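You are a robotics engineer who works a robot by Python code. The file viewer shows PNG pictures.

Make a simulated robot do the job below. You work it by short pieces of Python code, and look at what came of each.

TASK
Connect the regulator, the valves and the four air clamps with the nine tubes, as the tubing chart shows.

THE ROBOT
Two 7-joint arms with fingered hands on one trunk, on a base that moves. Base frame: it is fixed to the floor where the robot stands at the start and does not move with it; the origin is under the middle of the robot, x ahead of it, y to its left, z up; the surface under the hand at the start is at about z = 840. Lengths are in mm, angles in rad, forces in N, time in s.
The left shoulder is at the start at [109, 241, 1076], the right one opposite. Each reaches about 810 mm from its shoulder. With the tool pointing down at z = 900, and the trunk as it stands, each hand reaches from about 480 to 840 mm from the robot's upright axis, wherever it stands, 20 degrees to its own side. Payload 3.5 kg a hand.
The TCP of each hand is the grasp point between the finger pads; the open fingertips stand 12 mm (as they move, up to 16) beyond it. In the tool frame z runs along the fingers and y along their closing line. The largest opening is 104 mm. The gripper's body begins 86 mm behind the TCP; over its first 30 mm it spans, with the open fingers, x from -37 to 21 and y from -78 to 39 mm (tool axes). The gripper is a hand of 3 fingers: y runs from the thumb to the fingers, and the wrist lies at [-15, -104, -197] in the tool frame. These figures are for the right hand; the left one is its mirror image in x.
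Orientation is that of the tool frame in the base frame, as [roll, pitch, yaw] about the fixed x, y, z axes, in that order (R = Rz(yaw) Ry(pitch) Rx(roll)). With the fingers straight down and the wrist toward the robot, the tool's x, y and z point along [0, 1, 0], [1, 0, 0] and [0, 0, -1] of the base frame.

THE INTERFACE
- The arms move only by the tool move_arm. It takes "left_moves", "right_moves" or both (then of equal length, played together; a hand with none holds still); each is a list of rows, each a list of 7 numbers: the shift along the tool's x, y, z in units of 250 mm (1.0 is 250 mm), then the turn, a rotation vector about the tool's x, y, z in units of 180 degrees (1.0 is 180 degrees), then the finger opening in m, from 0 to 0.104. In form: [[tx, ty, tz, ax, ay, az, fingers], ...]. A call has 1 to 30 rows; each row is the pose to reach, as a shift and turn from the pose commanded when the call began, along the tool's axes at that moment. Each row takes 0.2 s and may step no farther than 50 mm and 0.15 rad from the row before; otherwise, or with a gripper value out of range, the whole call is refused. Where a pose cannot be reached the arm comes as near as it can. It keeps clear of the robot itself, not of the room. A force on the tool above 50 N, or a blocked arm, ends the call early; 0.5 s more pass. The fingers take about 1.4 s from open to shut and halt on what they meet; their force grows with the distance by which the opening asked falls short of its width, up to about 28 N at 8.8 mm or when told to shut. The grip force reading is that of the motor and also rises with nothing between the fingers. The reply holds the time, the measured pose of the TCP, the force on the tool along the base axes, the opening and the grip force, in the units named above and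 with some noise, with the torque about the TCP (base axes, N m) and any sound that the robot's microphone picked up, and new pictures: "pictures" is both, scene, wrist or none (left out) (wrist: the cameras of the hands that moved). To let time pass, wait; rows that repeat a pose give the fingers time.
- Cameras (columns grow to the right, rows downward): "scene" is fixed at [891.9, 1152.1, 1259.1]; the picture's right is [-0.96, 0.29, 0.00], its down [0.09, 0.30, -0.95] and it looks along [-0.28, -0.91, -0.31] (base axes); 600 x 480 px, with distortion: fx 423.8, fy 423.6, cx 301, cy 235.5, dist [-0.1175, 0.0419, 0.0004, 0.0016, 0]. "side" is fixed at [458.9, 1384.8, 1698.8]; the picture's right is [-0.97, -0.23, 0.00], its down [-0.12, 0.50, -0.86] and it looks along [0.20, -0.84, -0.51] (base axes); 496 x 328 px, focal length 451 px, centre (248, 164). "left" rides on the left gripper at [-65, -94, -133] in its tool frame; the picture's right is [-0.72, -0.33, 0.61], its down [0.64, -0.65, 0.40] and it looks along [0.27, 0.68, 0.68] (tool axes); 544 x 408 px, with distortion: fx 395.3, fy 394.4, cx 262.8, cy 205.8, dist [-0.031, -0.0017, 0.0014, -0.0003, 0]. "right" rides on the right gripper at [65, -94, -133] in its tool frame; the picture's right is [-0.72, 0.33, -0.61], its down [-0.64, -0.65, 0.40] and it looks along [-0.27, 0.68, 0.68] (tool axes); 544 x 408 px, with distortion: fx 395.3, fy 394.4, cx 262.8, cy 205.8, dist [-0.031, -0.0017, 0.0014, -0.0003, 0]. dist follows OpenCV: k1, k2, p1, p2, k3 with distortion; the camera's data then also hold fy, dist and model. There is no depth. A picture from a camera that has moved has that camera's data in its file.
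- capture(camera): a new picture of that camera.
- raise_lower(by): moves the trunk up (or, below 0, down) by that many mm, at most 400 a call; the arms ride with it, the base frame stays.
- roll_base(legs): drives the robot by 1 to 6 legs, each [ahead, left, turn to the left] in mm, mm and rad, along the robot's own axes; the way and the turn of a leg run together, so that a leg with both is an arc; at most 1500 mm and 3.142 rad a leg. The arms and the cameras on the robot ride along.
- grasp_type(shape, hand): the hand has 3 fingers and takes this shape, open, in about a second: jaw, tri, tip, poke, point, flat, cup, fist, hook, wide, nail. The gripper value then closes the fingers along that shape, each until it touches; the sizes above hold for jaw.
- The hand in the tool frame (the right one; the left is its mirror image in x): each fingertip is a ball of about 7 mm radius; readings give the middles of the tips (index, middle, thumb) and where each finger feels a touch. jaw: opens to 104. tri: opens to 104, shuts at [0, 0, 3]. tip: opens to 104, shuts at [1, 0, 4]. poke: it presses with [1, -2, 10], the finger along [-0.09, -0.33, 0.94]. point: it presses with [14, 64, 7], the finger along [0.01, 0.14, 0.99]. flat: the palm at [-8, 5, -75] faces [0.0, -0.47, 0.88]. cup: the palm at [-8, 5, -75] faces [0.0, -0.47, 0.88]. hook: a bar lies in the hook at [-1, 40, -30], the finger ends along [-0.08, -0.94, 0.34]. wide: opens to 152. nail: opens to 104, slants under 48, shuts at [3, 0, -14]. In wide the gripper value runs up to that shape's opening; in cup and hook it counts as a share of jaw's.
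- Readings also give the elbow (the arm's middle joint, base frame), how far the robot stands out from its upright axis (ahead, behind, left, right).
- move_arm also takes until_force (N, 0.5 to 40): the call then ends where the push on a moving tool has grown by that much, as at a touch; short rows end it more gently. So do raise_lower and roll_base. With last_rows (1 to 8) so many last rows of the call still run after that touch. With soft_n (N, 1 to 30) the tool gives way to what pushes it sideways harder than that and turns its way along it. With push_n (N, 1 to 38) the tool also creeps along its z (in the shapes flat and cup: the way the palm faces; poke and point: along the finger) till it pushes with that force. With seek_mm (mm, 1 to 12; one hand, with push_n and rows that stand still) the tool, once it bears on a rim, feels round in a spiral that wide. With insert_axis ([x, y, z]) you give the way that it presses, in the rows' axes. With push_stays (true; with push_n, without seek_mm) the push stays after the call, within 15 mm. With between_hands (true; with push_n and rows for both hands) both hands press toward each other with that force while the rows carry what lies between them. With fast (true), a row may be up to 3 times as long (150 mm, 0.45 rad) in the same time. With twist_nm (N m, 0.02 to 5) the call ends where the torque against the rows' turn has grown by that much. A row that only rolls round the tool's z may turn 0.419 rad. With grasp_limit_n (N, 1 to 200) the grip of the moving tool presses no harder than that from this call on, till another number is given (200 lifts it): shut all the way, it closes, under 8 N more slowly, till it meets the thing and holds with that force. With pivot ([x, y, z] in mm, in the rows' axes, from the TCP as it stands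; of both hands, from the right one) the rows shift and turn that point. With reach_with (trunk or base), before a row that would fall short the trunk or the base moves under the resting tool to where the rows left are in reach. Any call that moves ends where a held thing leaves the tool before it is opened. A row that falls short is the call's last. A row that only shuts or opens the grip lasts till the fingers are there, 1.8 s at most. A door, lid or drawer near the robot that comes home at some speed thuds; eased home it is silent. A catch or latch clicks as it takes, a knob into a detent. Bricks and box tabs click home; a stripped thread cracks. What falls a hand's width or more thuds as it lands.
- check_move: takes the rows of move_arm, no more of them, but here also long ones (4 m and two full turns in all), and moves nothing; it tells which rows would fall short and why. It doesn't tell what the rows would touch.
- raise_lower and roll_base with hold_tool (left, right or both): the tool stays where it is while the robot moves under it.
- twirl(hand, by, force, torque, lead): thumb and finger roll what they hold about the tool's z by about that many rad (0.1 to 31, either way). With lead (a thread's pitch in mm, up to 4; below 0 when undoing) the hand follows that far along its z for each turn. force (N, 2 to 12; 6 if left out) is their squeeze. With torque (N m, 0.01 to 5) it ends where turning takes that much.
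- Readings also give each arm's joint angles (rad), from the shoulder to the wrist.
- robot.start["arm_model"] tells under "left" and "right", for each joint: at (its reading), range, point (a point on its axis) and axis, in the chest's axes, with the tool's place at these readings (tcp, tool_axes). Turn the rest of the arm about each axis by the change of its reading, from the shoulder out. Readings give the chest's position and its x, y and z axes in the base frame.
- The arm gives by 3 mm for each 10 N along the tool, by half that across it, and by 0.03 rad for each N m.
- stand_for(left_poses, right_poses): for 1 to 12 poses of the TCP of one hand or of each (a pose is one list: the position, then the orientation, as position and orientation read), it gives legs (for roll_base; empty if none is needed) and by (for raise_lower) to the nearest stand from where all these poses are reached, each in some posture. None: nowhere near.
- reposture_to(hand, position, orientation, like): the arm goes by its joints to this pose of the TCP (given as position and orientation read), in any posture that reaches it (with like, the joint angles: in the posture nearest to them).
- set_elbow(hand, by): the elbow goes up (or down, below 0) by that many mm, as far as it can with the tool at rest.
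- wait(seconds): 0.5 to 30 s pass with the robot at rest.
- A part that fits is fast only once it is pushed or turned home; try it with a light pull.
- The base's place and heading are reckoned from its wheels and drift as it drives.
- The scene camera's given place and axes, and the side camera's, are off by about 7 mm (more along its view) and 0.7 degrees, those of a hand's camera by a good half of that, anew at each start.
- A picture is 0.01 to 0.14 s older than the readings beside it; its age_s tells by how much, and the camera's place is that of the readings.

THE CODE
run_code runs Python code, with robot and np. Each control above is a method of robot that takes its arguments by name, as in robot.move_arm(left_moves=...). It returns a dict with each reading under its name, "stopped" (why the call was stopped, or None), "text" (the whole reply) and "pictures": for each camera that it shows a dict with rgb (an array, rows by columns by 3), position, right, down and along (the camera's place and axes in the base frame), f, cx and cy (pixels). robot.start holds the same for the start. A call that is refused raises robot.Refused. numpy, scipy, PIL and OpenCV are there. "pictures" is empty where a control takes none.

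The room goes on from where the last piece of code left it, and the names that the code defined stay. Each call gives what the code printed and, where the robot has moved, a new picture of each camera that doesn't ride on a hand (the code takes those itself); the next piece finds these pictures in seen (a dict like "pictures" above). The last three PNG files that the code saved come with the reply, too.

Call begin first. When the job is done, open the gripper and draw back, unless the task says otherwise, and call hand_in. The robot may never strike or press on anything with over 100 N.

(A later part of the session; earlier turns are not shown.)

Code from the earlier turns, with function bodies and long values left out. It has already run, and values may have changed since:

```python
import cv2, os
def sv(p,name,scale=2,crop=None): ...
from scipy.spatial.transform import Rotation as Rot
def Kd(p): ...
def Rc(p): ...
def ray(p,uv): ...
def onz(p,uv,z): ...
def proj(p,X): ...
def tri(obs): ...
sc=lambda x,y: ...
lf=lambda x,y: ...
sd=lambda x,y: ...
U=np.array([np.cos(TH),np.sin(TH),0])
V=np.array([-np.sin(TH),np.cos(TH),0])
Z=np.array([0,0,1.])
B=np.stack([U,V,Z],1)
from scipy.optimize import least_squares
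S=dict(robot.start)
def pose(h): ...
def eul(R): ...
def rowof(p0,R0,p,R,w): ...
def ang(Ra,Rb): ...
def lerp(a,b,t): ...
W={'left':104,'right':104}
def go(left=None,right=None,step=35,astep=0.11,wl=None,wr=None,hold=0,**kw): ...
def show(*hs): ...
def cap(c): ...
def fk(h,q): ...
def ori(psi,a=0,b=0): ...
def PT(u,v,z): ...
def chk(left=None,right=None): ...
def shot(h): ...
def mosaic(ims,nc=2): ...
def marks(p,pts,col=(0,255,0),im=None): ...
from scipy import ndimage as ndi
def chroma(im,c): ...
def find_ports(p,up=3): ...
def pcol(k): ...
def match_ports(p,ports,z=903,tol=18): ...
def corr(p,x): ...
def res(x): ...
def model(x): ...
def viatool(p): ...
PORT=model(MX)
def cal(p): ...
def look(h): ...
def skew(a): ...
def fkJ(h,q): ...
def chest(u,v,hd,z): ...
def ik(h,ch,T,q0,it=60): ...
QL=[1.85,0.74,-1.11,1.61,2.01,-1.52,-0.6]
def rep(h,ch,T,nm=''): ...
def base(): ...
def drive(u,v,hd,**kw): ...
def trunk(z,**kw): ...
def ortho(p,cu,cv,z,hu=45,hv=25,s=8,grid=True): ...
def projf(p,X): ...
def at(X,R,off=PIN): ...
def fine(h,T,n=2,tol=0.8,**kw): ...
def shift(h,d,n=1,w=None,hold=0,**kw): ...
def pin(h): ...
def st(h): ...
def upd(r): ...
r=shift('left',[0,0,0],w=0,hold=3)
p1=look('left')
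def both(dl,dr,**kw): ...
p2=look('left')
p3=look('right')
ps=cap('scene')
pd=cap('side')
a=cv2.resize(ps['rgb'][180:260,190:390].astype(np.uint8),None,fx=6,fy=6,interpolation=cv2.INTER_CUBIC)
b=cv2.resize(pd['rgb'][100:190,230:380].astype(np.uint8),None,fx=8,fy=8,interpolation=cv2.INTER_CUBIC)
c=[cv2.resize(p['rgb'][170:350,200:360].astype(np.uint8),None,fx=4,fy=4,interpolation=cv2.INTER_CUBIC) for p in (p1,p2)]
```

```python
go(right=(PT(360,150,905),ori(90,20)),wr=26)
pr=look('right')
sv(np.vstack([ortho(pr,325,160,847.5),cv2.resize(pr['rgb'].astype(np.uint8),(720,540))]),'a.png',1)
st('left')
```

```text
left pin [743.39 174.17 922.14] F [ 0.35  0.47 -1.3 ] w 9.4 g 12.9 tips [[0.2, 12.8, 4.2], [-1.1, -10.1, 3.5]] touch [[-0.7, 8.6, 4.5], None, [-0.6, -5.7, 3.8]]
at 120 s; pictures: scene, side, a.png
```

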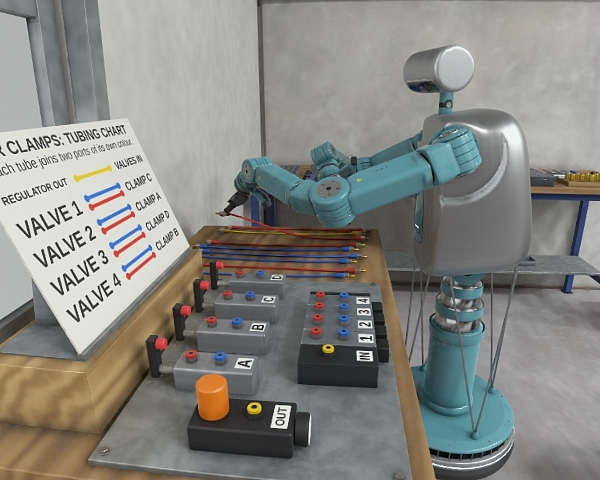

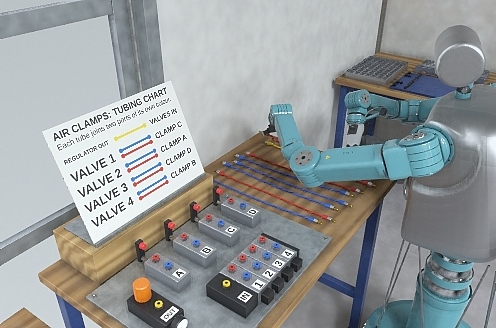

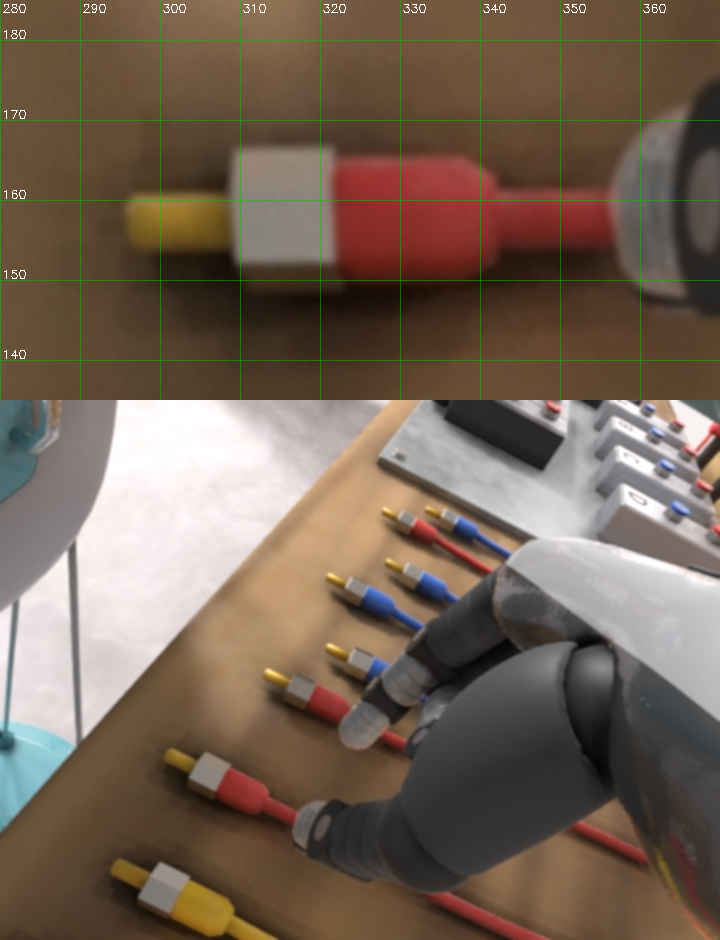

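```python
def taxis(h,d): return [float(x) for x in pose(h)[1].T@np.array(d,float)]
fine('right',at(PT(327.3,157.8,861),ori(90,52))); st('right')
r=shift('right',[0,0,-15],n=15,until_force=2.5); st('right')
W['right']=26
r=upd(robot.move_arm(right_moves=[[0,0,0,0,0,0,0.026]]*4,push_n=3,insert_axis=taxis('right',-Z))); st('right'); print(r['text'].split('\n')[-1])
r=upd(robot.move_arm(right_moves=[[0,0,0,0,0,0,0]]*5,push_n=3,insert_axis=taxis('right',-Z),grasp_limit_n=12)); W['right']=0; st('right'); print(r['text'].split('\n')[-1])
p1=look('right')
r=shift('right',Z*12,n=4); st('right'); print(r['stopped'])
p2=look('right'); st('right')
c=[cv2.resize(p['rgb'][190:370,160:340].astype(np.uint8),None,fx=4,fy=4,interpolation=cv2.INTER_CUBIC) for p in (p1,p2)]
sv(np.hstack(c),'b.png',1)
```

```text
right pin [327.04 157.98 861.34] F [-0.65  0.27 -0.2 ] w 27.8 g 0.2 tips [[-0.3, 20.3, 3.7], [0.4, -20.7, 2.4]] touch None
right pin [327.52 157.62 848.83] F [-0.76  0.01  0.6 ] w 24.6 g 6.5 tips [[1.6, 13.8, 2.0], [1.5, -15.3, 2.0]] touch None
right pin [327.7  157.7  848.03] F [2.11 0.66 4.4 ] w 24.0 g 0.1 tips [[-0.6, 19.8, 4.2], [1.6, -22.0, 3.4]] touch [[-5.2, 20.2, 11.8], None, [-4.2, -23.4, 12.4]]
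chest axes: [[0.8522, -0.4896, -0.1844], [0.4982, 0.8671, 0.0], [0.1599, -0.0919, 0.9828]]
right pin [327.73 157.38 848.03] F [-0.19 -0.84  1.3 ] w 9.9 g 5.7 tips [[0.5, 10.6, 4.5], [0.3, -13.0, 3.6]] touch [[0.4, 5.9, 4.6], None, [-0.2, -8.5, 4.8]]
chest axes: [[0.8522, -0.4896, -0.1844], [0.4981, 0.8671, 0.0], [0.1599, -0.0919, 0.9828]]
right pin [326.06 157.23 860.13] F [-0.05 -0.13 -0.1 ] w 10.6 g 5.1 tips [[0.5, 10.6, 4.5], [0.3, -13.0, 3.6]] touch [[-0.2, 6.0, 3.4], None, [0.2, -8.6, 3.4]]
None
right pin [326.24 157.31 860.23] F [ 0.45 -0.57 -0.4 ] w 10.6 g 4.9 tips [[0.5, 10.6, 4.5], [0.3, -13.0, 3.6]] touch [[-0.1, 5.6, 4.4], None, [-0.6, -8.0, 4.2]]
at 131 s; pictures: scene, side, b.png
```

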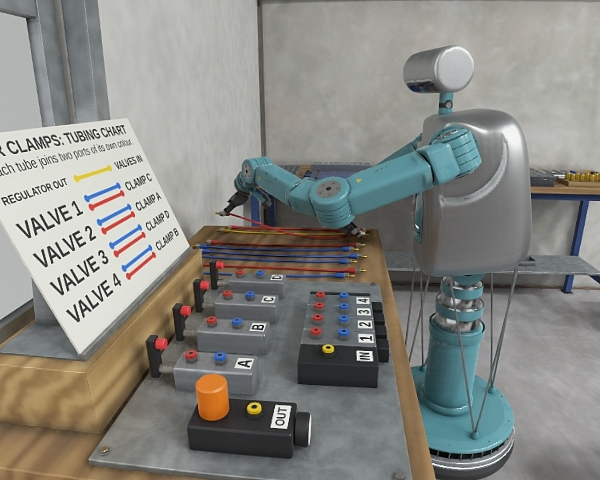

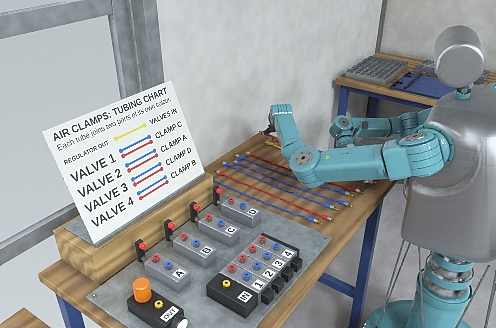

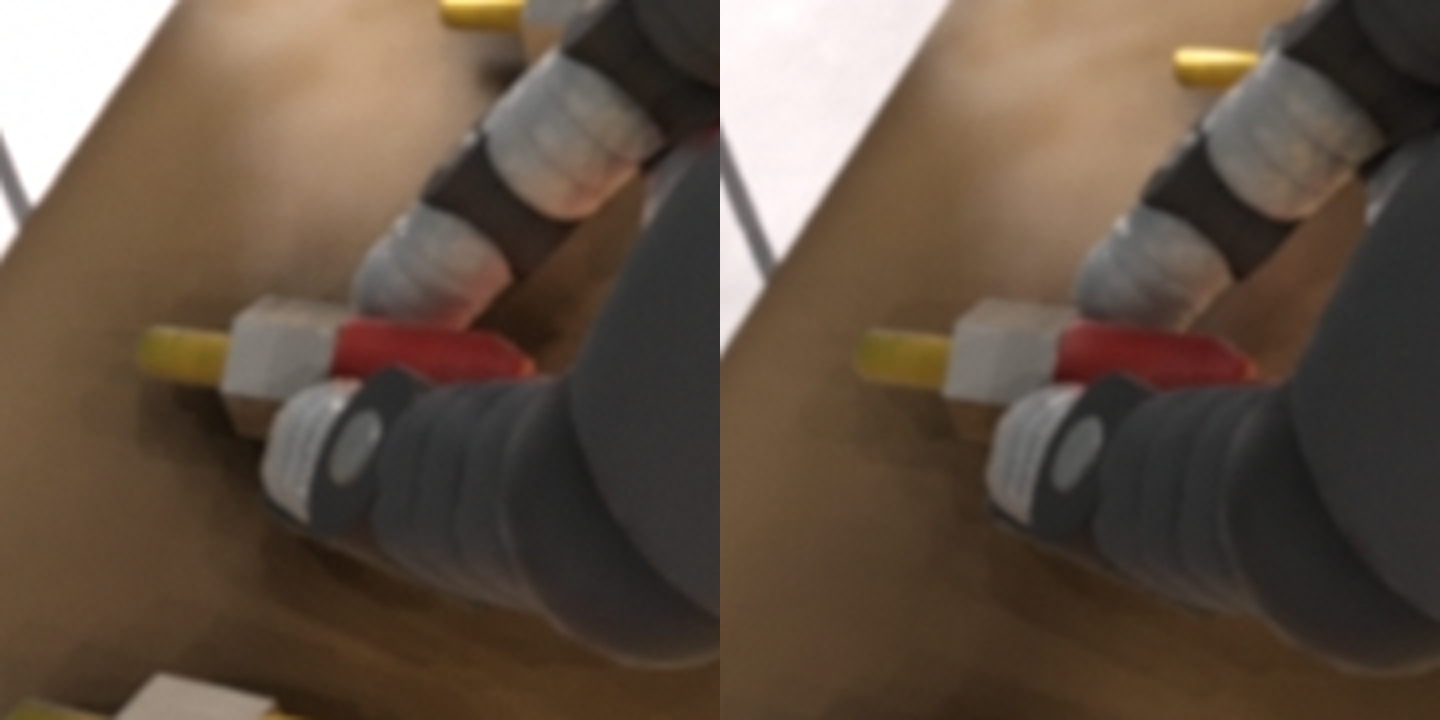

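```python
ims=[]
for lim in (16,22,200):
    r=upd(robot.move_arm(right_moves=[[0,0,0,0,0,0,0]]*5,grasp_limit_n=lim)); st('right'); print(r['stopped'])
    ims.append(look('right')); st('right')
r=upd(robot.move_arm(left_moves=[[0,0,0,0,0,0,0]]*5)); st('left')
c=[cv2.resize(p['rgb'][190:370,160:340].astype(np.uint8),None,fx=3,fy=3,interpolation=cv2.INTER_CUBIC) for p in ims]
sv(np.hstack(c),'b.png',1)
```

```text
right pin [326.24 157.31 860.23] F [-0.21  0.24  0.7 ] w 9.0 g 7.7 tips [[0.4, 9.4, 3.7], [2.0, -13.5, 2.9]] touch [[0.5, 5.7, 4.0], None, [1.7, -8.1, 3.9]]
None
right pin [326.24 157.31 860.23] F [ 0.33  0.25 -0.4 ] w 9.0 g 7.2 tips [[0.4, 9.4, 3.7], [2.0, -13.5, 2.9]] touch [[-0.2, 5.7, 2.8], None, [1.2, -8.4, 3.6]]
right pin [326.24 157.31 860.23] F [ 0.22  0.52 -0.9 ] w 8.3 g 9.9 tips [[0.4, 9.4, 3.7], [1.2, -12.9, 2.8]] touch [[-0.1, 6.5, 4.0], None, [1.2, -6.5, 4.4]]
None
right pin [326.24 157.31 860.23] F [0.09 0.58 0.4 ] w 8.3 g 9.9 tips [[0.4, 9.4, 3.7], [1.2, -12.9, 2.8]] touch [[-0.1, 5.8, 4.0], None, [0.8, -7.0, 3.6]]
right pin [326.24 157.31 860.23] F [-0.46 -0.19  0.4 ] w 8.3 g 12.6 tips [[1.8, 9.4, 3.8], [0.9, -12.0, 3.5]] touch [[1.9, 5.7, 3.8], None, [1.0, -6.9, 4.2]]
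None
right pin [326.24 157.31 860.23] F [-0.32  0.52 -0.1 ] w 8.3 g 12.5 tips [[1.8, 9.4, 3.8], [0.9, -12.0, 3.5]] touch [[1.3, 5.9, 3.9], None, [1.3, -7.5, 3.6]]
left pin [743.39 174.17 922.14] F [-0.87 -0.25  0.2 ] w 9.4 g 13.1 tips [[0.2, 12.8, 4.2], [-0.7, -9.4, 3.5]] touch [[-0.7, 8.9, 4.5], None, [-1.3, -5.2, 3.4]]
at 137 s; pictures: scene, side, b.png
```

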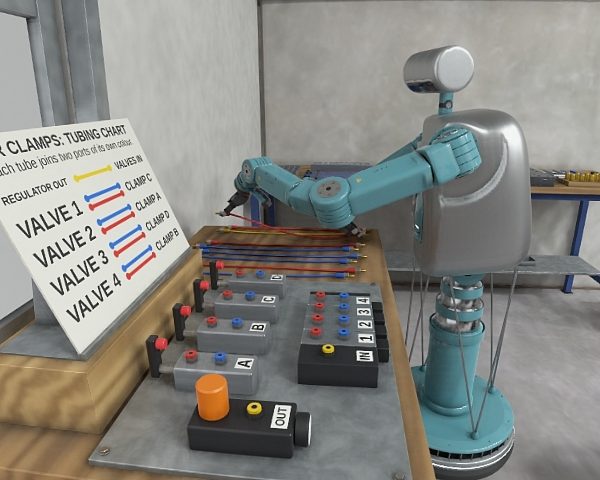

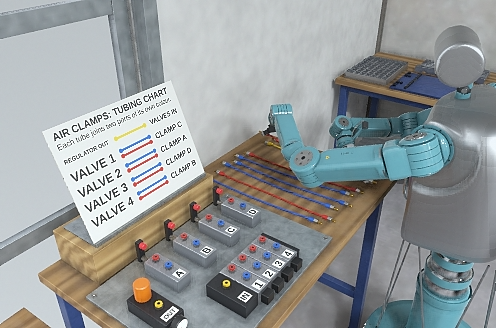

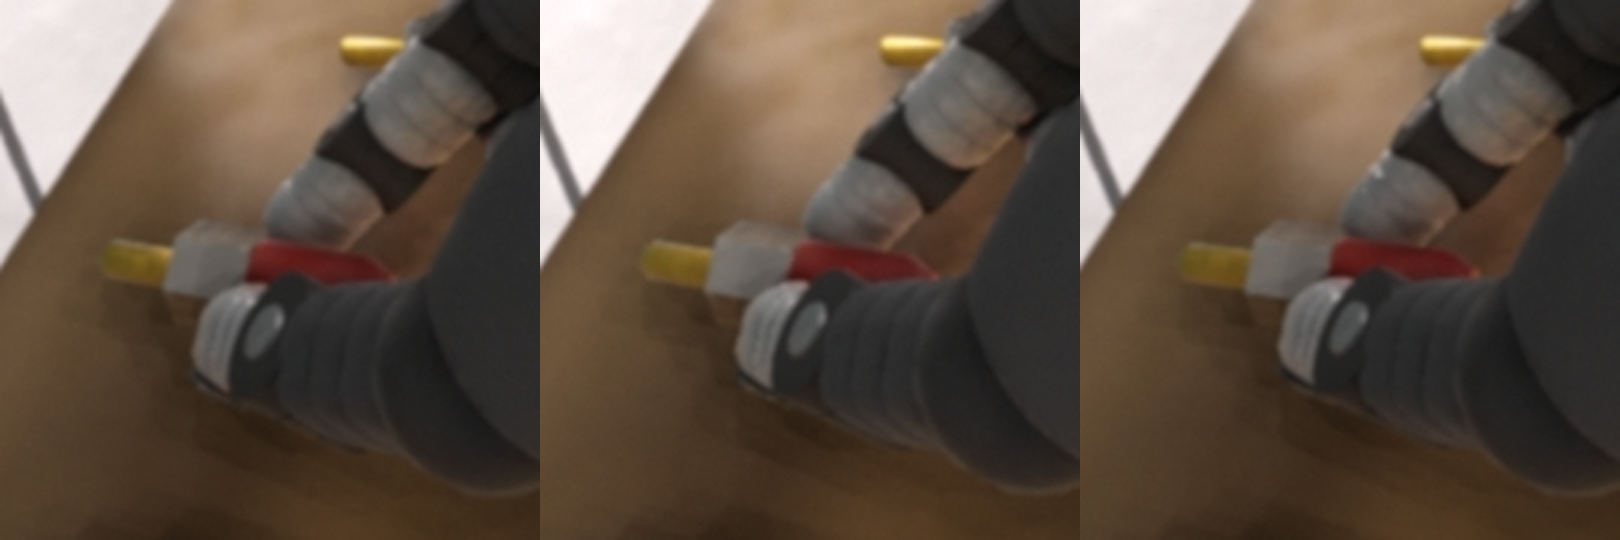

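```python
def path(P_,fast_step=30,astep=0.11,hold=0,**kw):
    """P_: list of dict hand->(p,R); played in as few calls as possible"""
    hs=list(P_[0]); cur={h:pose(h) for h in hs}; seq=[]
    for T in P_:
        n=max(1,max(int(np.ceil(max(np.linalg.norm(T[h][0]-cur[h][0])/fast_step,ang(T[h][1],cur[h][1])/astep))) for h in hs))
        seq+=[{h:lerp(cur[h],T[h],(i+1)/n) for h in hs} for i in range(n)]
        cur=T
    while seq:
        part,seq=seq[:28],seq[28:]
        a={h+'_moves':[rowof(*pose(h),*s[h],W[h]) for s in part] for h in hs}
        r=upd(robot.move_arm(**a,**kw))
        if r['stopped']: print('STOPPED',r['stopped']); return r
    for h in hs:
        p,R=pose(h); e=np.linalg.norm(p-cur[h][0]); ea=ang(R,cur[h][1])
        if e>4.5 or ea>0.025: print(h,'off by',round(e,1),round(ea,3))
    return r
def chkpath(P_):
    hs=list(P_[0]); return robot.check_move(**{h+'_moves':[rowof(*pose(h),*T[h],W[h]) for T in P_] for h in hs})['text'].split('\n')[0:2]
def arch(near,far,Xn,th,gam,dist,rn,rf,an=52,af=45,dz=0):
    """near/far: hand names; Xn: pinch of the near hand (uvz); th: plug pitch; gam: chord heading; rn, rf: yaw of the hands about the plugs"""
    g=np.radians(gam);t=np.radians(th);c=np.cos(g)*U+np.sin(g)*V
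    out={}
    for h,X,d,ro,a0,sg in ((near,PT(*Xn),-np.cos(t)*c-np.sin(t)*Z,rn,an,-1),(far,PT(*Xn)+c*dist+Z*dz,np.cos(t)*c-np.sin(t)*Z,rf,af,1)):
        psi=90 if h=='right' else -90
        s=sg*(1 if h=='left' else -1)
        R=Rot.from_rotvec(-d*np.radians(ro)).as_matrix()@ori(psi+gam,s*(a0-th))
        out[h]=at(X,R)
    return out
def chord(th,L=396):
    t=np.radians(max(th,1e-3)); return L*np.sin(t)/t+28*np.cos(t)
PP=[arch('right','left',(328,158,922),0,2,418,0,0),arch('right','left',(328,158,970),10,2,416,0,0)]
PP+=[arch('right','left',(328,158-th*0.3,980),th,2+th*0.2,chord(th-8),-32*th/90,58*th/90) for th in (20,30,40,50)]
print(chkpath(PP))
```

```text
['every row is in reach', 'left fingertips at the last pose, as now bent (base frame): [[735.0, -76.0, 985.0], [746.0, -37.0, 1037.0], [730.0, -54.0, 978.0]]']
at 137 s; pictures: scene, side
```

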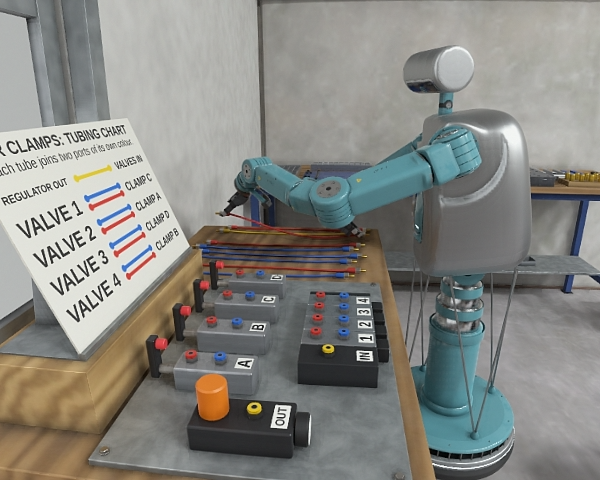

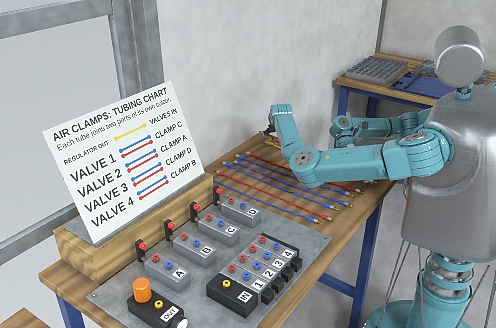

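```python
path(PP,fast_step=15,astep=0.07); st('left');st('right')
def zoom(p,box,s): return cv2.resize(p['rgb'][box[1]:box[3],box[0]:box[2]].astype(np.uint8),None,fx=s,fy=s,interpolation=cv2.INTER_CUBIC)
pl=look('left');pr=look('right')
sv(mosaic([pl,pr]),'a.png',1.3)
sv(zoom(cap('scene'),(170,90,430,270),4),'b.png',1)
```

```text
left pin [701.05 221.5  979.92] F [-0.02 -0.22 -0.3 ] w 10.1 g 12.5 tips [[0.2, 12.8, 4.2], [-0.4, -9.6, 3.6]] touch [[-1.4, 7.7, 4.1], None, [-0.6, -5.2, 3.6]]
right pin [329.09 141.53 978.75] F [ 0.12  1.02 -0.3 ] w 7.1 g 13.0 tips [[1.8, 9.4, 3.8], [2.1, -11.9, 2.6]] touch [[0.5, 6.6, 4.3], None, [0.6, -7.1, 4.3]]
at 144 s; pictures: scene, side, a.png, b.png
```

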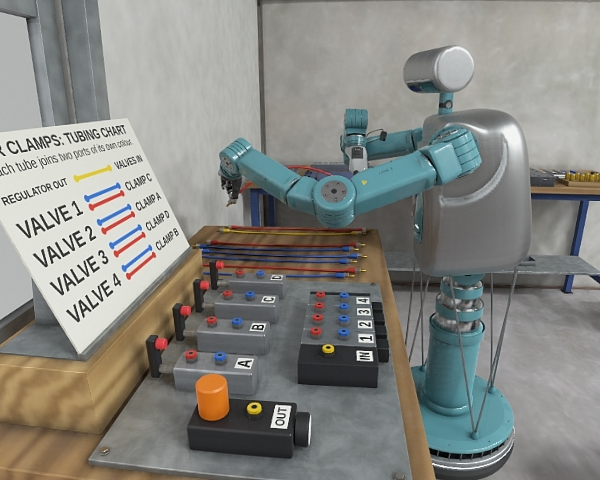

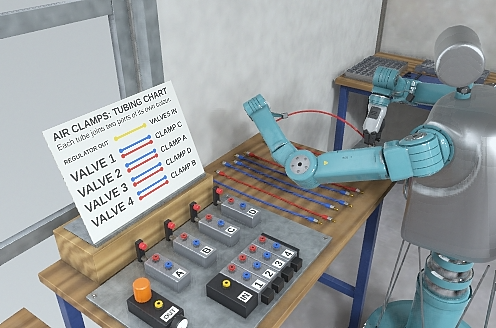

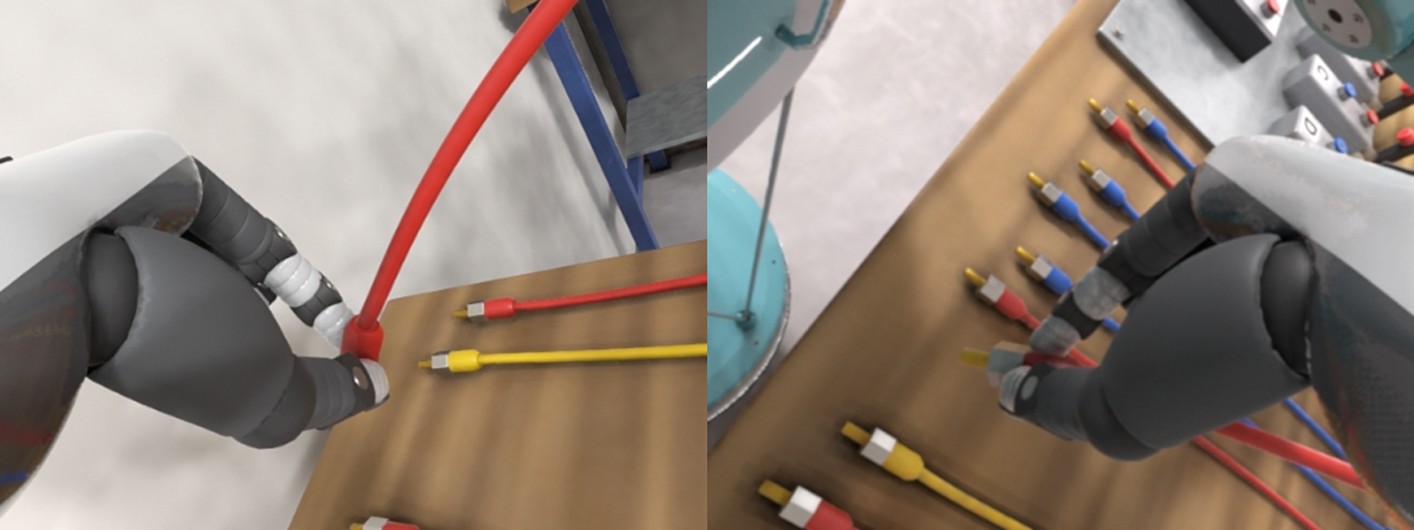

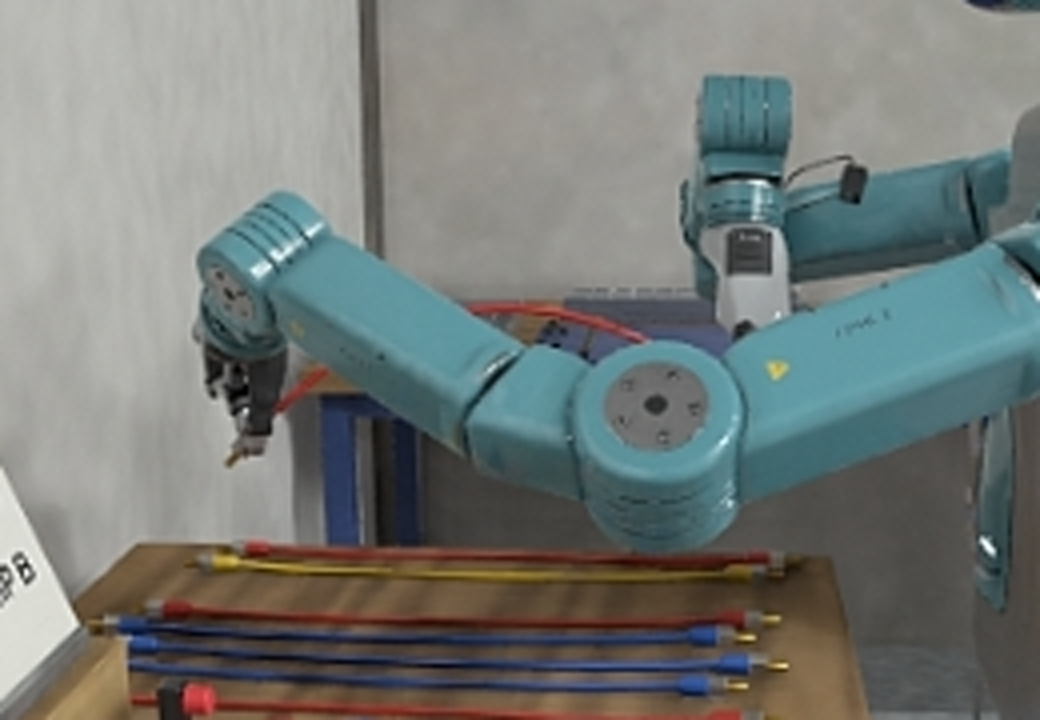

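```python
PP=[arch('right','left',(328+(th-50)*1.5,143-(th-50)*1.0,980+(th-50)*0.5),th,12+(th-50)*0.5,chord(th-8+(th-50)*0.2)-(th-50)*0.5,-32*th/90,58*th/90) for th in (60,70,80,90)]
print(chkpath(PP))
path(PP,fast_step=15,astep=0.07); st('left');st('right'); show()
def scan(poses,us=(-90,-60,-30,0),vs=None,hds=(-25,-15,-5,5,15,25),zs=(1170,1230),top=6):
    out=[]
    for u in us:
      for v in vs:
        for hd in hds:
          for z in zs:
            ch=chest(u,v,hd,z); rs=[ik(h,ch,T,QL,30) for h,T in poses]
            out.append((round(min(a[2]-(a[0]>1) for a in rs),2),u,v,hd,z,[(round(a[2],2),a[3],a[4].round().tolist()) for a in rs]))
    for o in sorted(out,key=lambda o:-o[0])[:top]: print(str(o).replace('np.float64',''))
scan([('right',at(PT(416,659,920),ori(90,-38))),('left',at(PT(597,775,920),ori(0,-45))),('right',at(PT(371,659,1020),ori(90,-38))),('left',at(PT(597,775,1020),ori(0,-45)))],us=(-60,-20),vs=(680,740,800),hds=(-25,-15,-5))
```

```text
['every row is in reach', 'left fingertips at the last pose, as now bent (base frame): [[639.0, -21.0, 1001.0], [645.0, 33.0, 1039.0], [618.0, -12.0, 1002.0]]']
right off by 2.9 0.028
left pin [585.31 226.38 999.63] F [ 0.52 -0.22  0.4 ] w 8.8 g 12.6 tips [[0.2, 12.8, 4.2], [-1.8, -9.6, 2.6]] touch [[-0.9, 8.3, 3.9], None, [-0.7, -4.5, 4.2]]
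right pin [387.58 105.78 999.59] F [-0.66  0.81  0.6 ] w 8.6 g 12.5 tips [[1.2, 9.4, 3.7], [2.1, -11.9, 2.6]] touch [[0.5, 5.1, 3.6], None, [0.3, -7.7, 4.0]]
left uvz [ 585.7   228.86 1002.1 ] z [ 0.   -0.71 -0.71] y [ 1. -0.  0.] F [ 0.52 -0.22  0.4 ] w 8.8 g 12.6 q [ 0.99  0.76 -0.6   2.01  0.96 -1.16  1.28]
right uvz [ 385.5   106.21 1002.4 ] z [ 0.59 -0.01 -0.8 ] y [ 0.    1.   -0.01] F [-0.66  0.81  0.6 ] w 8.6 g 12.5 q [ 1.4   0.59 -1.07  2.51  1.01 -1.36 -0.12]
((0.55), -60, 740, -25, 1230, [((0.63), 2, [115.0, 349.0, 1080.0]), ((0.84), 4, [307.0, 1124.0, 1123.0]), ((0.55), 4, [122.0, 316.0, 1139.0]), ((0.69), 4, [312.0, 1140.0, 1173.0])])
((0.53), -60, 800, -25, 1230, [((0.76), 2, [89.0, 376.0, 1080.0]), ((0.87), 4, [322.0, 1145.0, 1093.0]), ((0.53), 4, [87.0, 341.0, 1134.0]), ((0.72), 4, [337.0, 1160.0, 1149.0])])
((0.48), -60, 680, -25, 1170, [((0.48), 2, [168.0, 312.0, 1056.0]), ((0.69), 4, [292.0, 1106.0, 1130.0]), ((0.53), 2, [180.0, 292.0, 1135.0]), ((0.61), 4, [285.0, 1114.0, 1155.0])])
((0.48), -60, 740, -25, 1170, [((0.65), 2, [142.0, 330.0, 1051.0]), ((0.67), 4, [317.0, 1139.0, 1102.0]), ((0.48), 4, [149.0, 306.0, 1123.0]), ((0.59), 4, [318.0, 1146.0, 1136.0])])
((0.47), -60, 680, -25, 1230, [((0.47), 2, [138.0, 330.0, 1081.0]), ((0.86), 4, [293.0, 1092.0, 1157.0]), ((0.54), 2, [153.0, 299.0, 1147.0]), ((0.71), 4, [284.0, 1109.0, 1195.0])])
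((0.46), -60, 800, -25, 1170, [((0.69), 4, [112.0, 355.0, 1049.0]), ((0.68), 4, [340.0, 1161.0, 1070.0]), ((0.46), 4, [113.0, 329.0, 1111.0]), ((0.61), 4, [351.0, 1167.0, 1118.0])])
at 147 s; pictures: scene, side
```

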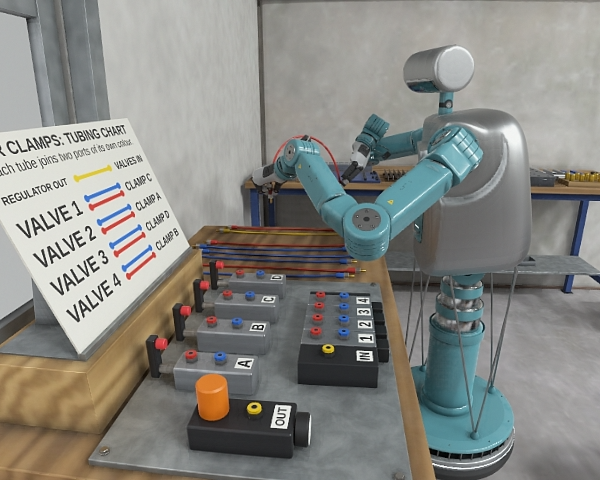

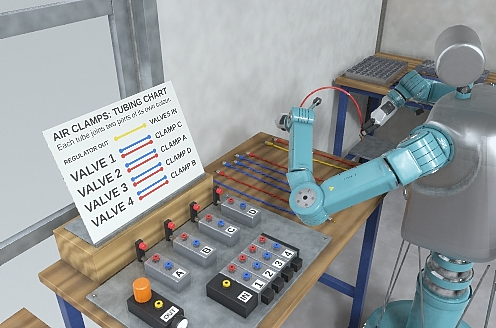

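```python
trunk(1230); print(B.T@np.array(S['left_elbow']),B.T@np.array(S['right_elbow']))
drive(-60,740,-25); st('left');st('right')
print(B.T@np.array(S['left_elbow']),B.T@np.array(S['right_elbow']))
PP=[{'right':at(PT(416,659,1050),ori(90,-38)),'left':at(PT(597,775,1050),ori(0,-45))},{'right':at(PT(416,659,985),ori(90,-38)),'left':at(PT(597,775,985),ori(0,-45))}]
print(chkpath(PP))
```

```text
[ 310.84  537.57 1063.9 ] [ 262.93 -248.28 1143.2 ]
base [-66.7 741.4 -23.5]
left pin [ 505.07  630.06 1088.63] F [-0.07  0.95 -0.1 ] w 8.9 g 12.9 tips [[0.2, 12.8, 4.2], [0.5, -10.2, 3.0]] touch [[-1.4, 9.1, 3.8], None, [-1.5, -5.0, 3.5]]
right pin [ 280.31  570.12 1087.59] F [0.32 1.32 0.3 ] w 7.8 g 12.4 tips [[0.7, 9.5, 4.4], [1.0, -12.1, 3.0]] touch [[-0.4, 5.9, 4.8], None, [0.1, -8.0, 5.2]]
[ 330.89 1005.79 1066.9 ] [  61.77  263.49 1147.1 ]
['every row is in reach', 'left fingertips at the last pose, as now bent (base frame): [[860.0, 481.0, 985.0], [866.0, 534.0, 1022.0], [839.0, 491.0, 985.0]]']
at 154 s; pictures: scene, side
```

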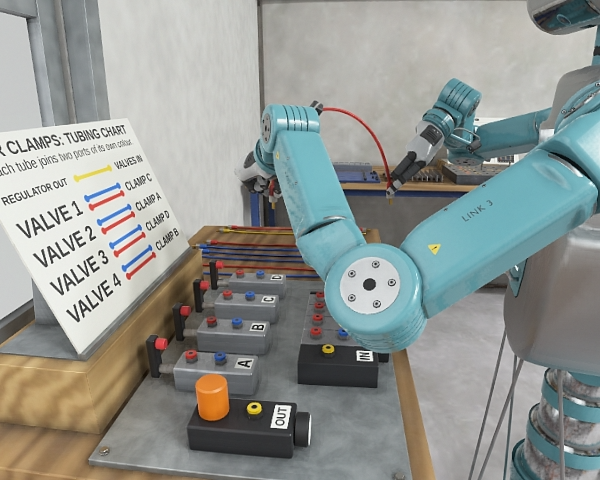

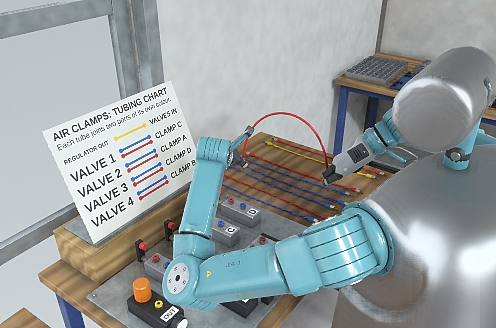

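```python
def elb(): print('elbows',B.T@np.array(S['left_elbow']),B.T@np.array(S['right_elbow']))
path(PP[:1],fast_step=20); elb()
r=upd(robot.set_elbow(hand='left',by=100)); elb()
path(PP[1:],fast_step=20); elb(); st('left');st('right')
pl=look('left');pr=look('right')
for p in (pl,pr):
    p['m']=match_ports(p,PORT,901.7,tol=21); print({k:(B.T@(onz(p,uv,901.7)-PORT[k]))[:2].round(1).tolist() for k,uv in p['m'].items()})
sv(mosaic([marks(pl,PORT.values()),marks(pr,PORT.values())]),'a.png',1.5)
```

```text
elbows [ 297.8 1089.6 1070.6] [ 135.99  349.01 1131.6 ]
elbows [ 310.44 1135.11 1167.4 ] [ 137.46  345.72 1131.7 ]
elbows [ 303.35 1131.84 1145.9 ] [ 122.26  350.79 1098.3 ]
left pin [598.57 776.54 983.83] F [ 0.34 -0.29 -0.5 ] w 8.8 g 12.6 tips [[0.2, 12.6, 4.6], [-0.1, -10.2, 3.5]] touch [[-1.3, 7.6, 3.8], None, [0.1, -4.9, 3.6]]
right pin [416.96 658.28 985.64] F [0.53 0.55 0.2 ] w 8.0 g 12.4 tips [[1.7, 9.5, 3.2], [2.2, -12.6, 2.9]] touch [[1.3, 5.3, 4.3], None, [0.8, -6.5, 4.1]]
{'Dr': [-3.6, 4.3], 'Cr': [-4.4, 4.6], 'Br': [-5.2, 4.8], 'Cb': [-4.5, 4.2]}
{'2r': [-3.6, 4.0], '3r': [-3.3, 4.1], '4r': [-2.9, 4.2], '3b': [-3.3, 4.1], '4b': [-3.0, 4.1], 'Cb': [-2.8, 5.1]}
at 160 s; pictures: scene, side, a.png
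```

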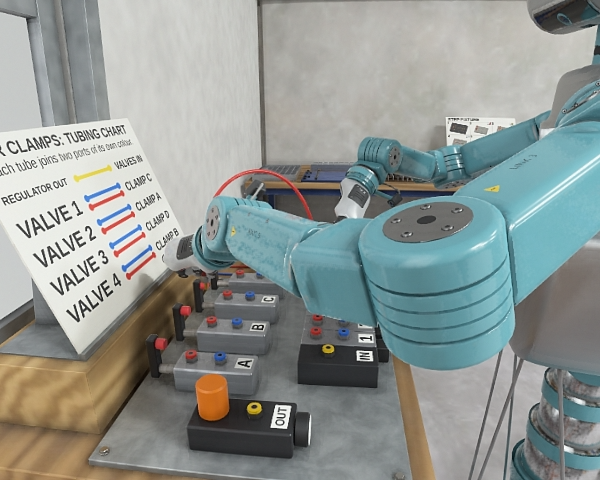

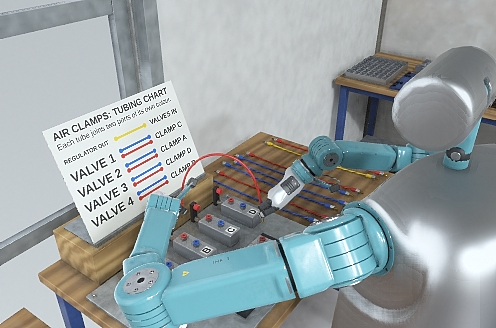

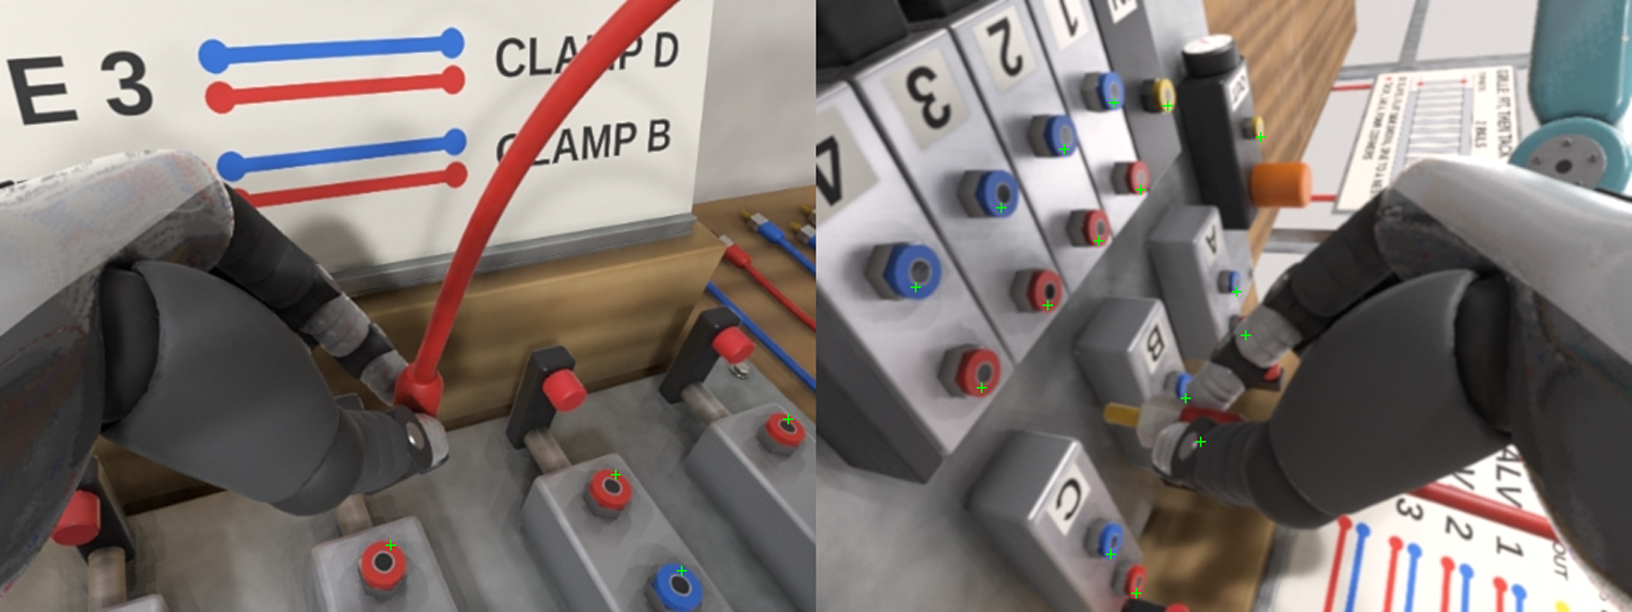

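```python
PORT0={k:v.copy() for k,v in PORT.items()}
ZP=901.7
def reloc(ps,verbose=True):
    """rigid planar fit of the port map to the pictures"""
    global PORT
    for it in range(2):
        for p in ps: p['m']=match_ports(p,PORT,ZP,tol=21 if it==0 else 8)
        c=PT(480,730,0)
        def tf(x): return {k:Rot.from_euler('z',x[2]/1000).apply(v-c)+c+np.array([x[0],x[1],0]) for k,v in PORT0.items()}
        def rs(x):
            M=tf(x);o=[x[2]/60]
            for p in ps:
                for k,uv in p['m'].items():
                    oo,v=ray(p,uv); D=M[k]-oo
                    o+=list(np.cross(D,v)*200/np.linalg.norm(D)/0.7)
            return np.array(o)
        s=least_squares(rs,np.zeros(3),loss='soft_l1'); PORT=tf(s.x)
    if verbose:
        print('map shift',(B.T@np.r_[s.x[:2],0])[:2],'mrad',round(s.x[2],1))
        for p in ps: print(' ',p['hand'],{k:(B.T@(onz(p,uv,ZP)-PORT[k]))[:2].round(1).tolist() for k,uv in p['m'].items()})
reloc([pl,pr])
def circ(c,d,r,n=24):
    a=np.cross(d,[0.3,0.5,0.81]);a/=np.linalg.norm(a);b=np.cross(d,a);t=np.linspace(0,2*np.pi,n,endpoint=False)
    return c+r*(np.outer(np.cos(t),a)+np.outer(np.sin(t),b))
PARTS={'stem':[(0,2.85),(13,2.85),(14,2.2)],'hex':[(-12,7.2),(0,7.2)],'sleeve':[(-32,4.3),(-28,6.5),(-12,6.5)]}
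def hull(p,o,d,part):
    X=np.vstack([circ(o+d*s,d,r) for s,r in PARTS[part]])
    return cv2.convexHull(projf(p,X).astype(np.float32))[:,0]
def overlay(p,o,d,s=6,half=55,ctr=None):
    c=projf(p,o-d*8 if ctr is None else ctr)[0]; x0,y0=int(c[0]-half),int(c[1]-half)
    M=np.array([[s,0,-(x0-.5)*s-.5],[0,s,-(y0-.5)*s-.5]],float)
    im=cv2.warpAffine(p['rgb'].astype(np.uint8),M,(2*half*s,2*half*s),flags=cv2.INTER_CUBIC)
    for part in PARTS:
        H=hull(p,o,d,part)@M[:,:2].T+M[:,2]
        cv2.polylines(im,[np.round(H*16).astype(np.int32)],True,(0,255,0),1,cv2.LINE_AA,4)
    return im
def dtool(a): 
    a=np.radians(a); return np.array([np.sign(a)*np.cos(a),0,abs(np.sin(a))])
IH={'right':(np.array([1.2,-1.0,3.9])+18*dtool(52),dtool(52)),'left':(np.array([-0.6,1.6,3.9])+18*dtool(45),dtool(45))}
def plugw(h,T=None):
    p,R=T if T is not None else pose(h); return p+R@IH[h][0],R@IH[h][1]
sv(np.hstack([overlay(pl,*plugw('left',pl['tool'])),overlay(pr,*plugw('right',pr['tool']))]),'a.png',1)
```

```text
map shift [-3.91  4.18] mrad 3.9
  left {'Dr': [-0.4, -0.3], 'Cr': [-0.7, -0.0], 'Br': [-1.2, 0.1], 'Cb': [-0.8, -0.3]}
  right {'2r': [0.4, 0.0], '3r': [0.5, 0.2], '4r': [0.7, 0.3], '3b': [0.5, 0.3], '4b': [0.6, 0.3], 'Cb': [0.9, 0.7]}
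at 160 s; pictures: a.png
```

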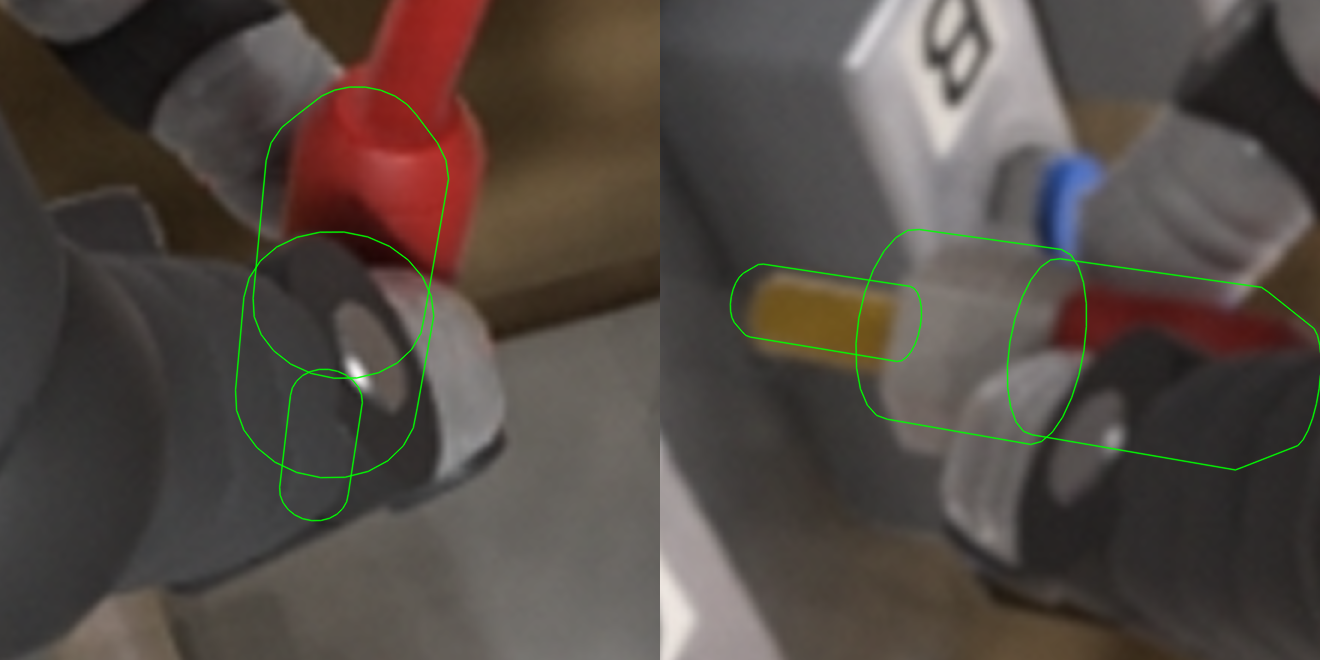

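```python
RS,RB=2.85,6.35
def samp(im,pts):
    return np.stack([ndi.map_coordinates(im[...,c].astype(float),[pts[...,1],pts[...,0]],order=1,mode='nearest') for c in range(3)],-1)
def cfeat(rgb,c):
    f=rgb+8.; s=f.sum(-1); r,g,b=f[...,0]/s,f[...,1]/s,f[...,2]/s
    return {'r':r-g,'b':b-r,'y':(r+g)/2-b,'s':(r+g)/2-b}[c]
def edgepts(p,o,d,spec):
    """spec: list of (kind,s,side)"""
    X=[];N=[]
    for kind,s,side in spec:
        c=o+d*s; w=c-p['position']; w/=np.linalg.norm(w); e=np.cross(d,w); e/=np.linalg.norm(e)
        if kind=='tip':
            g=np.cross(e,d); g*=np.sign(g@(d-w*(d@w)))
            X.append(o+d*14+g*2.3); N.append(d)
        else:
            X.append(c+side*e*(RS if kind=='stem' else RB)); N.append(side*e)
    X=np.array(X);N=np.array(N); uv=projf(p,X); n=projf(p,X+N*0.5)-uv
    return uv,n/np.linalg.norm(n,axis=1,keepdims=True)
def measure(p,o,d,spec,col,rng=6):
    uv,n=edgepts(p,o,d,spec); t=np.arange(-rng-2,rng+2.01,0.25); out=[]
    im=p['rgb']
    for i,(kind,s,side) in enumerate(spec):
        tang=np.array([-n[i,1],n[i,0]])
        pr_=np.mean([samp(im,uv[i]+np.outer(t,n[i])+k*tang) for k in (-0.7,0,0.7)],0)
        f=ndi.gaussian_filter1d(cfeat(pr_,col if kind=='slv' else 's'),3,mode='nearest')
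        g=-np.gradient(f); g[:8]=0; g[-8:]=0; j=g.argmax()
        ok=8<j<len(t)-9 and f[max(j-8,0)]-f[min(j+8,len(t)-1)]>0.045
        if ok:
            a,b,c_=g[j-1],g[j],g[j+1]; tj=t[j]+0.25*0.5*(a-c_)/(a-2*b+c_-1e-12)
            out.append((i,uv[i]+n[i]*tj,n[i]))
    return out
def ihpose(ih0,x):
    o0,d0=ih0; y=np.array([0,1.,0]); n=np.cross(y,d0); n/=np.linalg.norm(n)
    d=d0+np.tan(np.radians(x[3]))*n+np.tan(np.radians(x[4]))*y; d/=np.linalg.norm(d)
    c=o0-18*d0+x[0]*n+x[1]*y+x[2]*d0
    return c+18*d,d
def fit_ih(h,views,col,ih0=None,sig=(1.5,0.6,1.2,5,1.5),verbose=True):
    """views: list of (picture, tool pose of hand h, spec)"""
    ih0=ih0 or IH[h]; x=np.zeros(7)
    for it,rng in enumerate((7,4,3)):
        oi,di=ihpose(ih0,x)
        ms=[measure(p,T[0]+T[1]@oi,T[1]@di,spec,col,rng) for p,T,spec in views]
        def rs(x):
            oi,di=ihpose(ih0,x); o=list(x[:5]/np.array(sig))+list(x[5:]/0.5)
            for (p,T,spec),m in zip(views,ms):
                uv,_=edgepts(p,T[0]+T[1]@oi,T[1]@di,spec)
                o+=[((q-uv[i])@n-(x[5] if spec[i][0]=='slv' else x[6]))/0.45 for i,q,n in m]
            return np.array(o)
        s=least_squares(rs,x,loss='soft_l1'); x=s.x
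    if verbose: print(h,'fit n,y,s,piv,yaw,bias',x,'pts',[len(m) for m in ms],'rms px',round(0.45*np.sqrt(np.mean(s.fun[7:]**2)),2))
    return ihpose(ih0,x),ms
def ovl(p,T,ih,ms=None,s=5,half=55):
    o,d=T[0]+T[1]@ih[0],T[1]@ih[1]; im=overlay(p,o,d,s,half)
    c=projf(p,o-d*8)[0]; x0,y0=int(c[0]-half),int(c[1]-half)
    for i,q,n in ms or []: cv2.circle(im,(int((q[0]-x0+.5)*s),int((q[1]-y0+.5)*s)),2,(0,255,255),-1)
    return im
STEM=[('stem',s,sd_) for s in (4,5.5,7,8.5,10,11.5) for sd_ in (1,-1)]+[('tip',14,0)]*3
def SLV(ss,sides=(1,-1)): return [('slv',s,sd_) for s in ss for sd_ in sides]
def specP(h): return STEM+SLV((-14,-16,-18,-20,-22,-24),(1,) if h=='right' else (-1,))
SPM=SLV((-27,-26,-25,-24,-23,-22,-21,-20,-19))
ihr,mr=fit_ih('right',[(pr,pr['tool'],specP('right'))],'r')
ihl,ml=fit_ih('left',[(pl,pl['tool'],SPM)],'r')
sv(np.hstack([ovl(pl,pl['tool'],ihl,ml[0],6),ovl(pr,pr['tool'],ihr,mr[0],6)]),'a.png',1)
```

```text
right fit n,y,s,piv,yaw,bias [-2.23 -0.08 -0.74  0.27  0.81  0.   -0.9 ] pts [15] rms px 0.2
left fit n,y,s,piv,yaw,bias [-1.88 -0.14 -0.06  1.8   0.19  0.22  0.  ] pts [18] rms px 0.65
at 160 s; pictures: a.png
```

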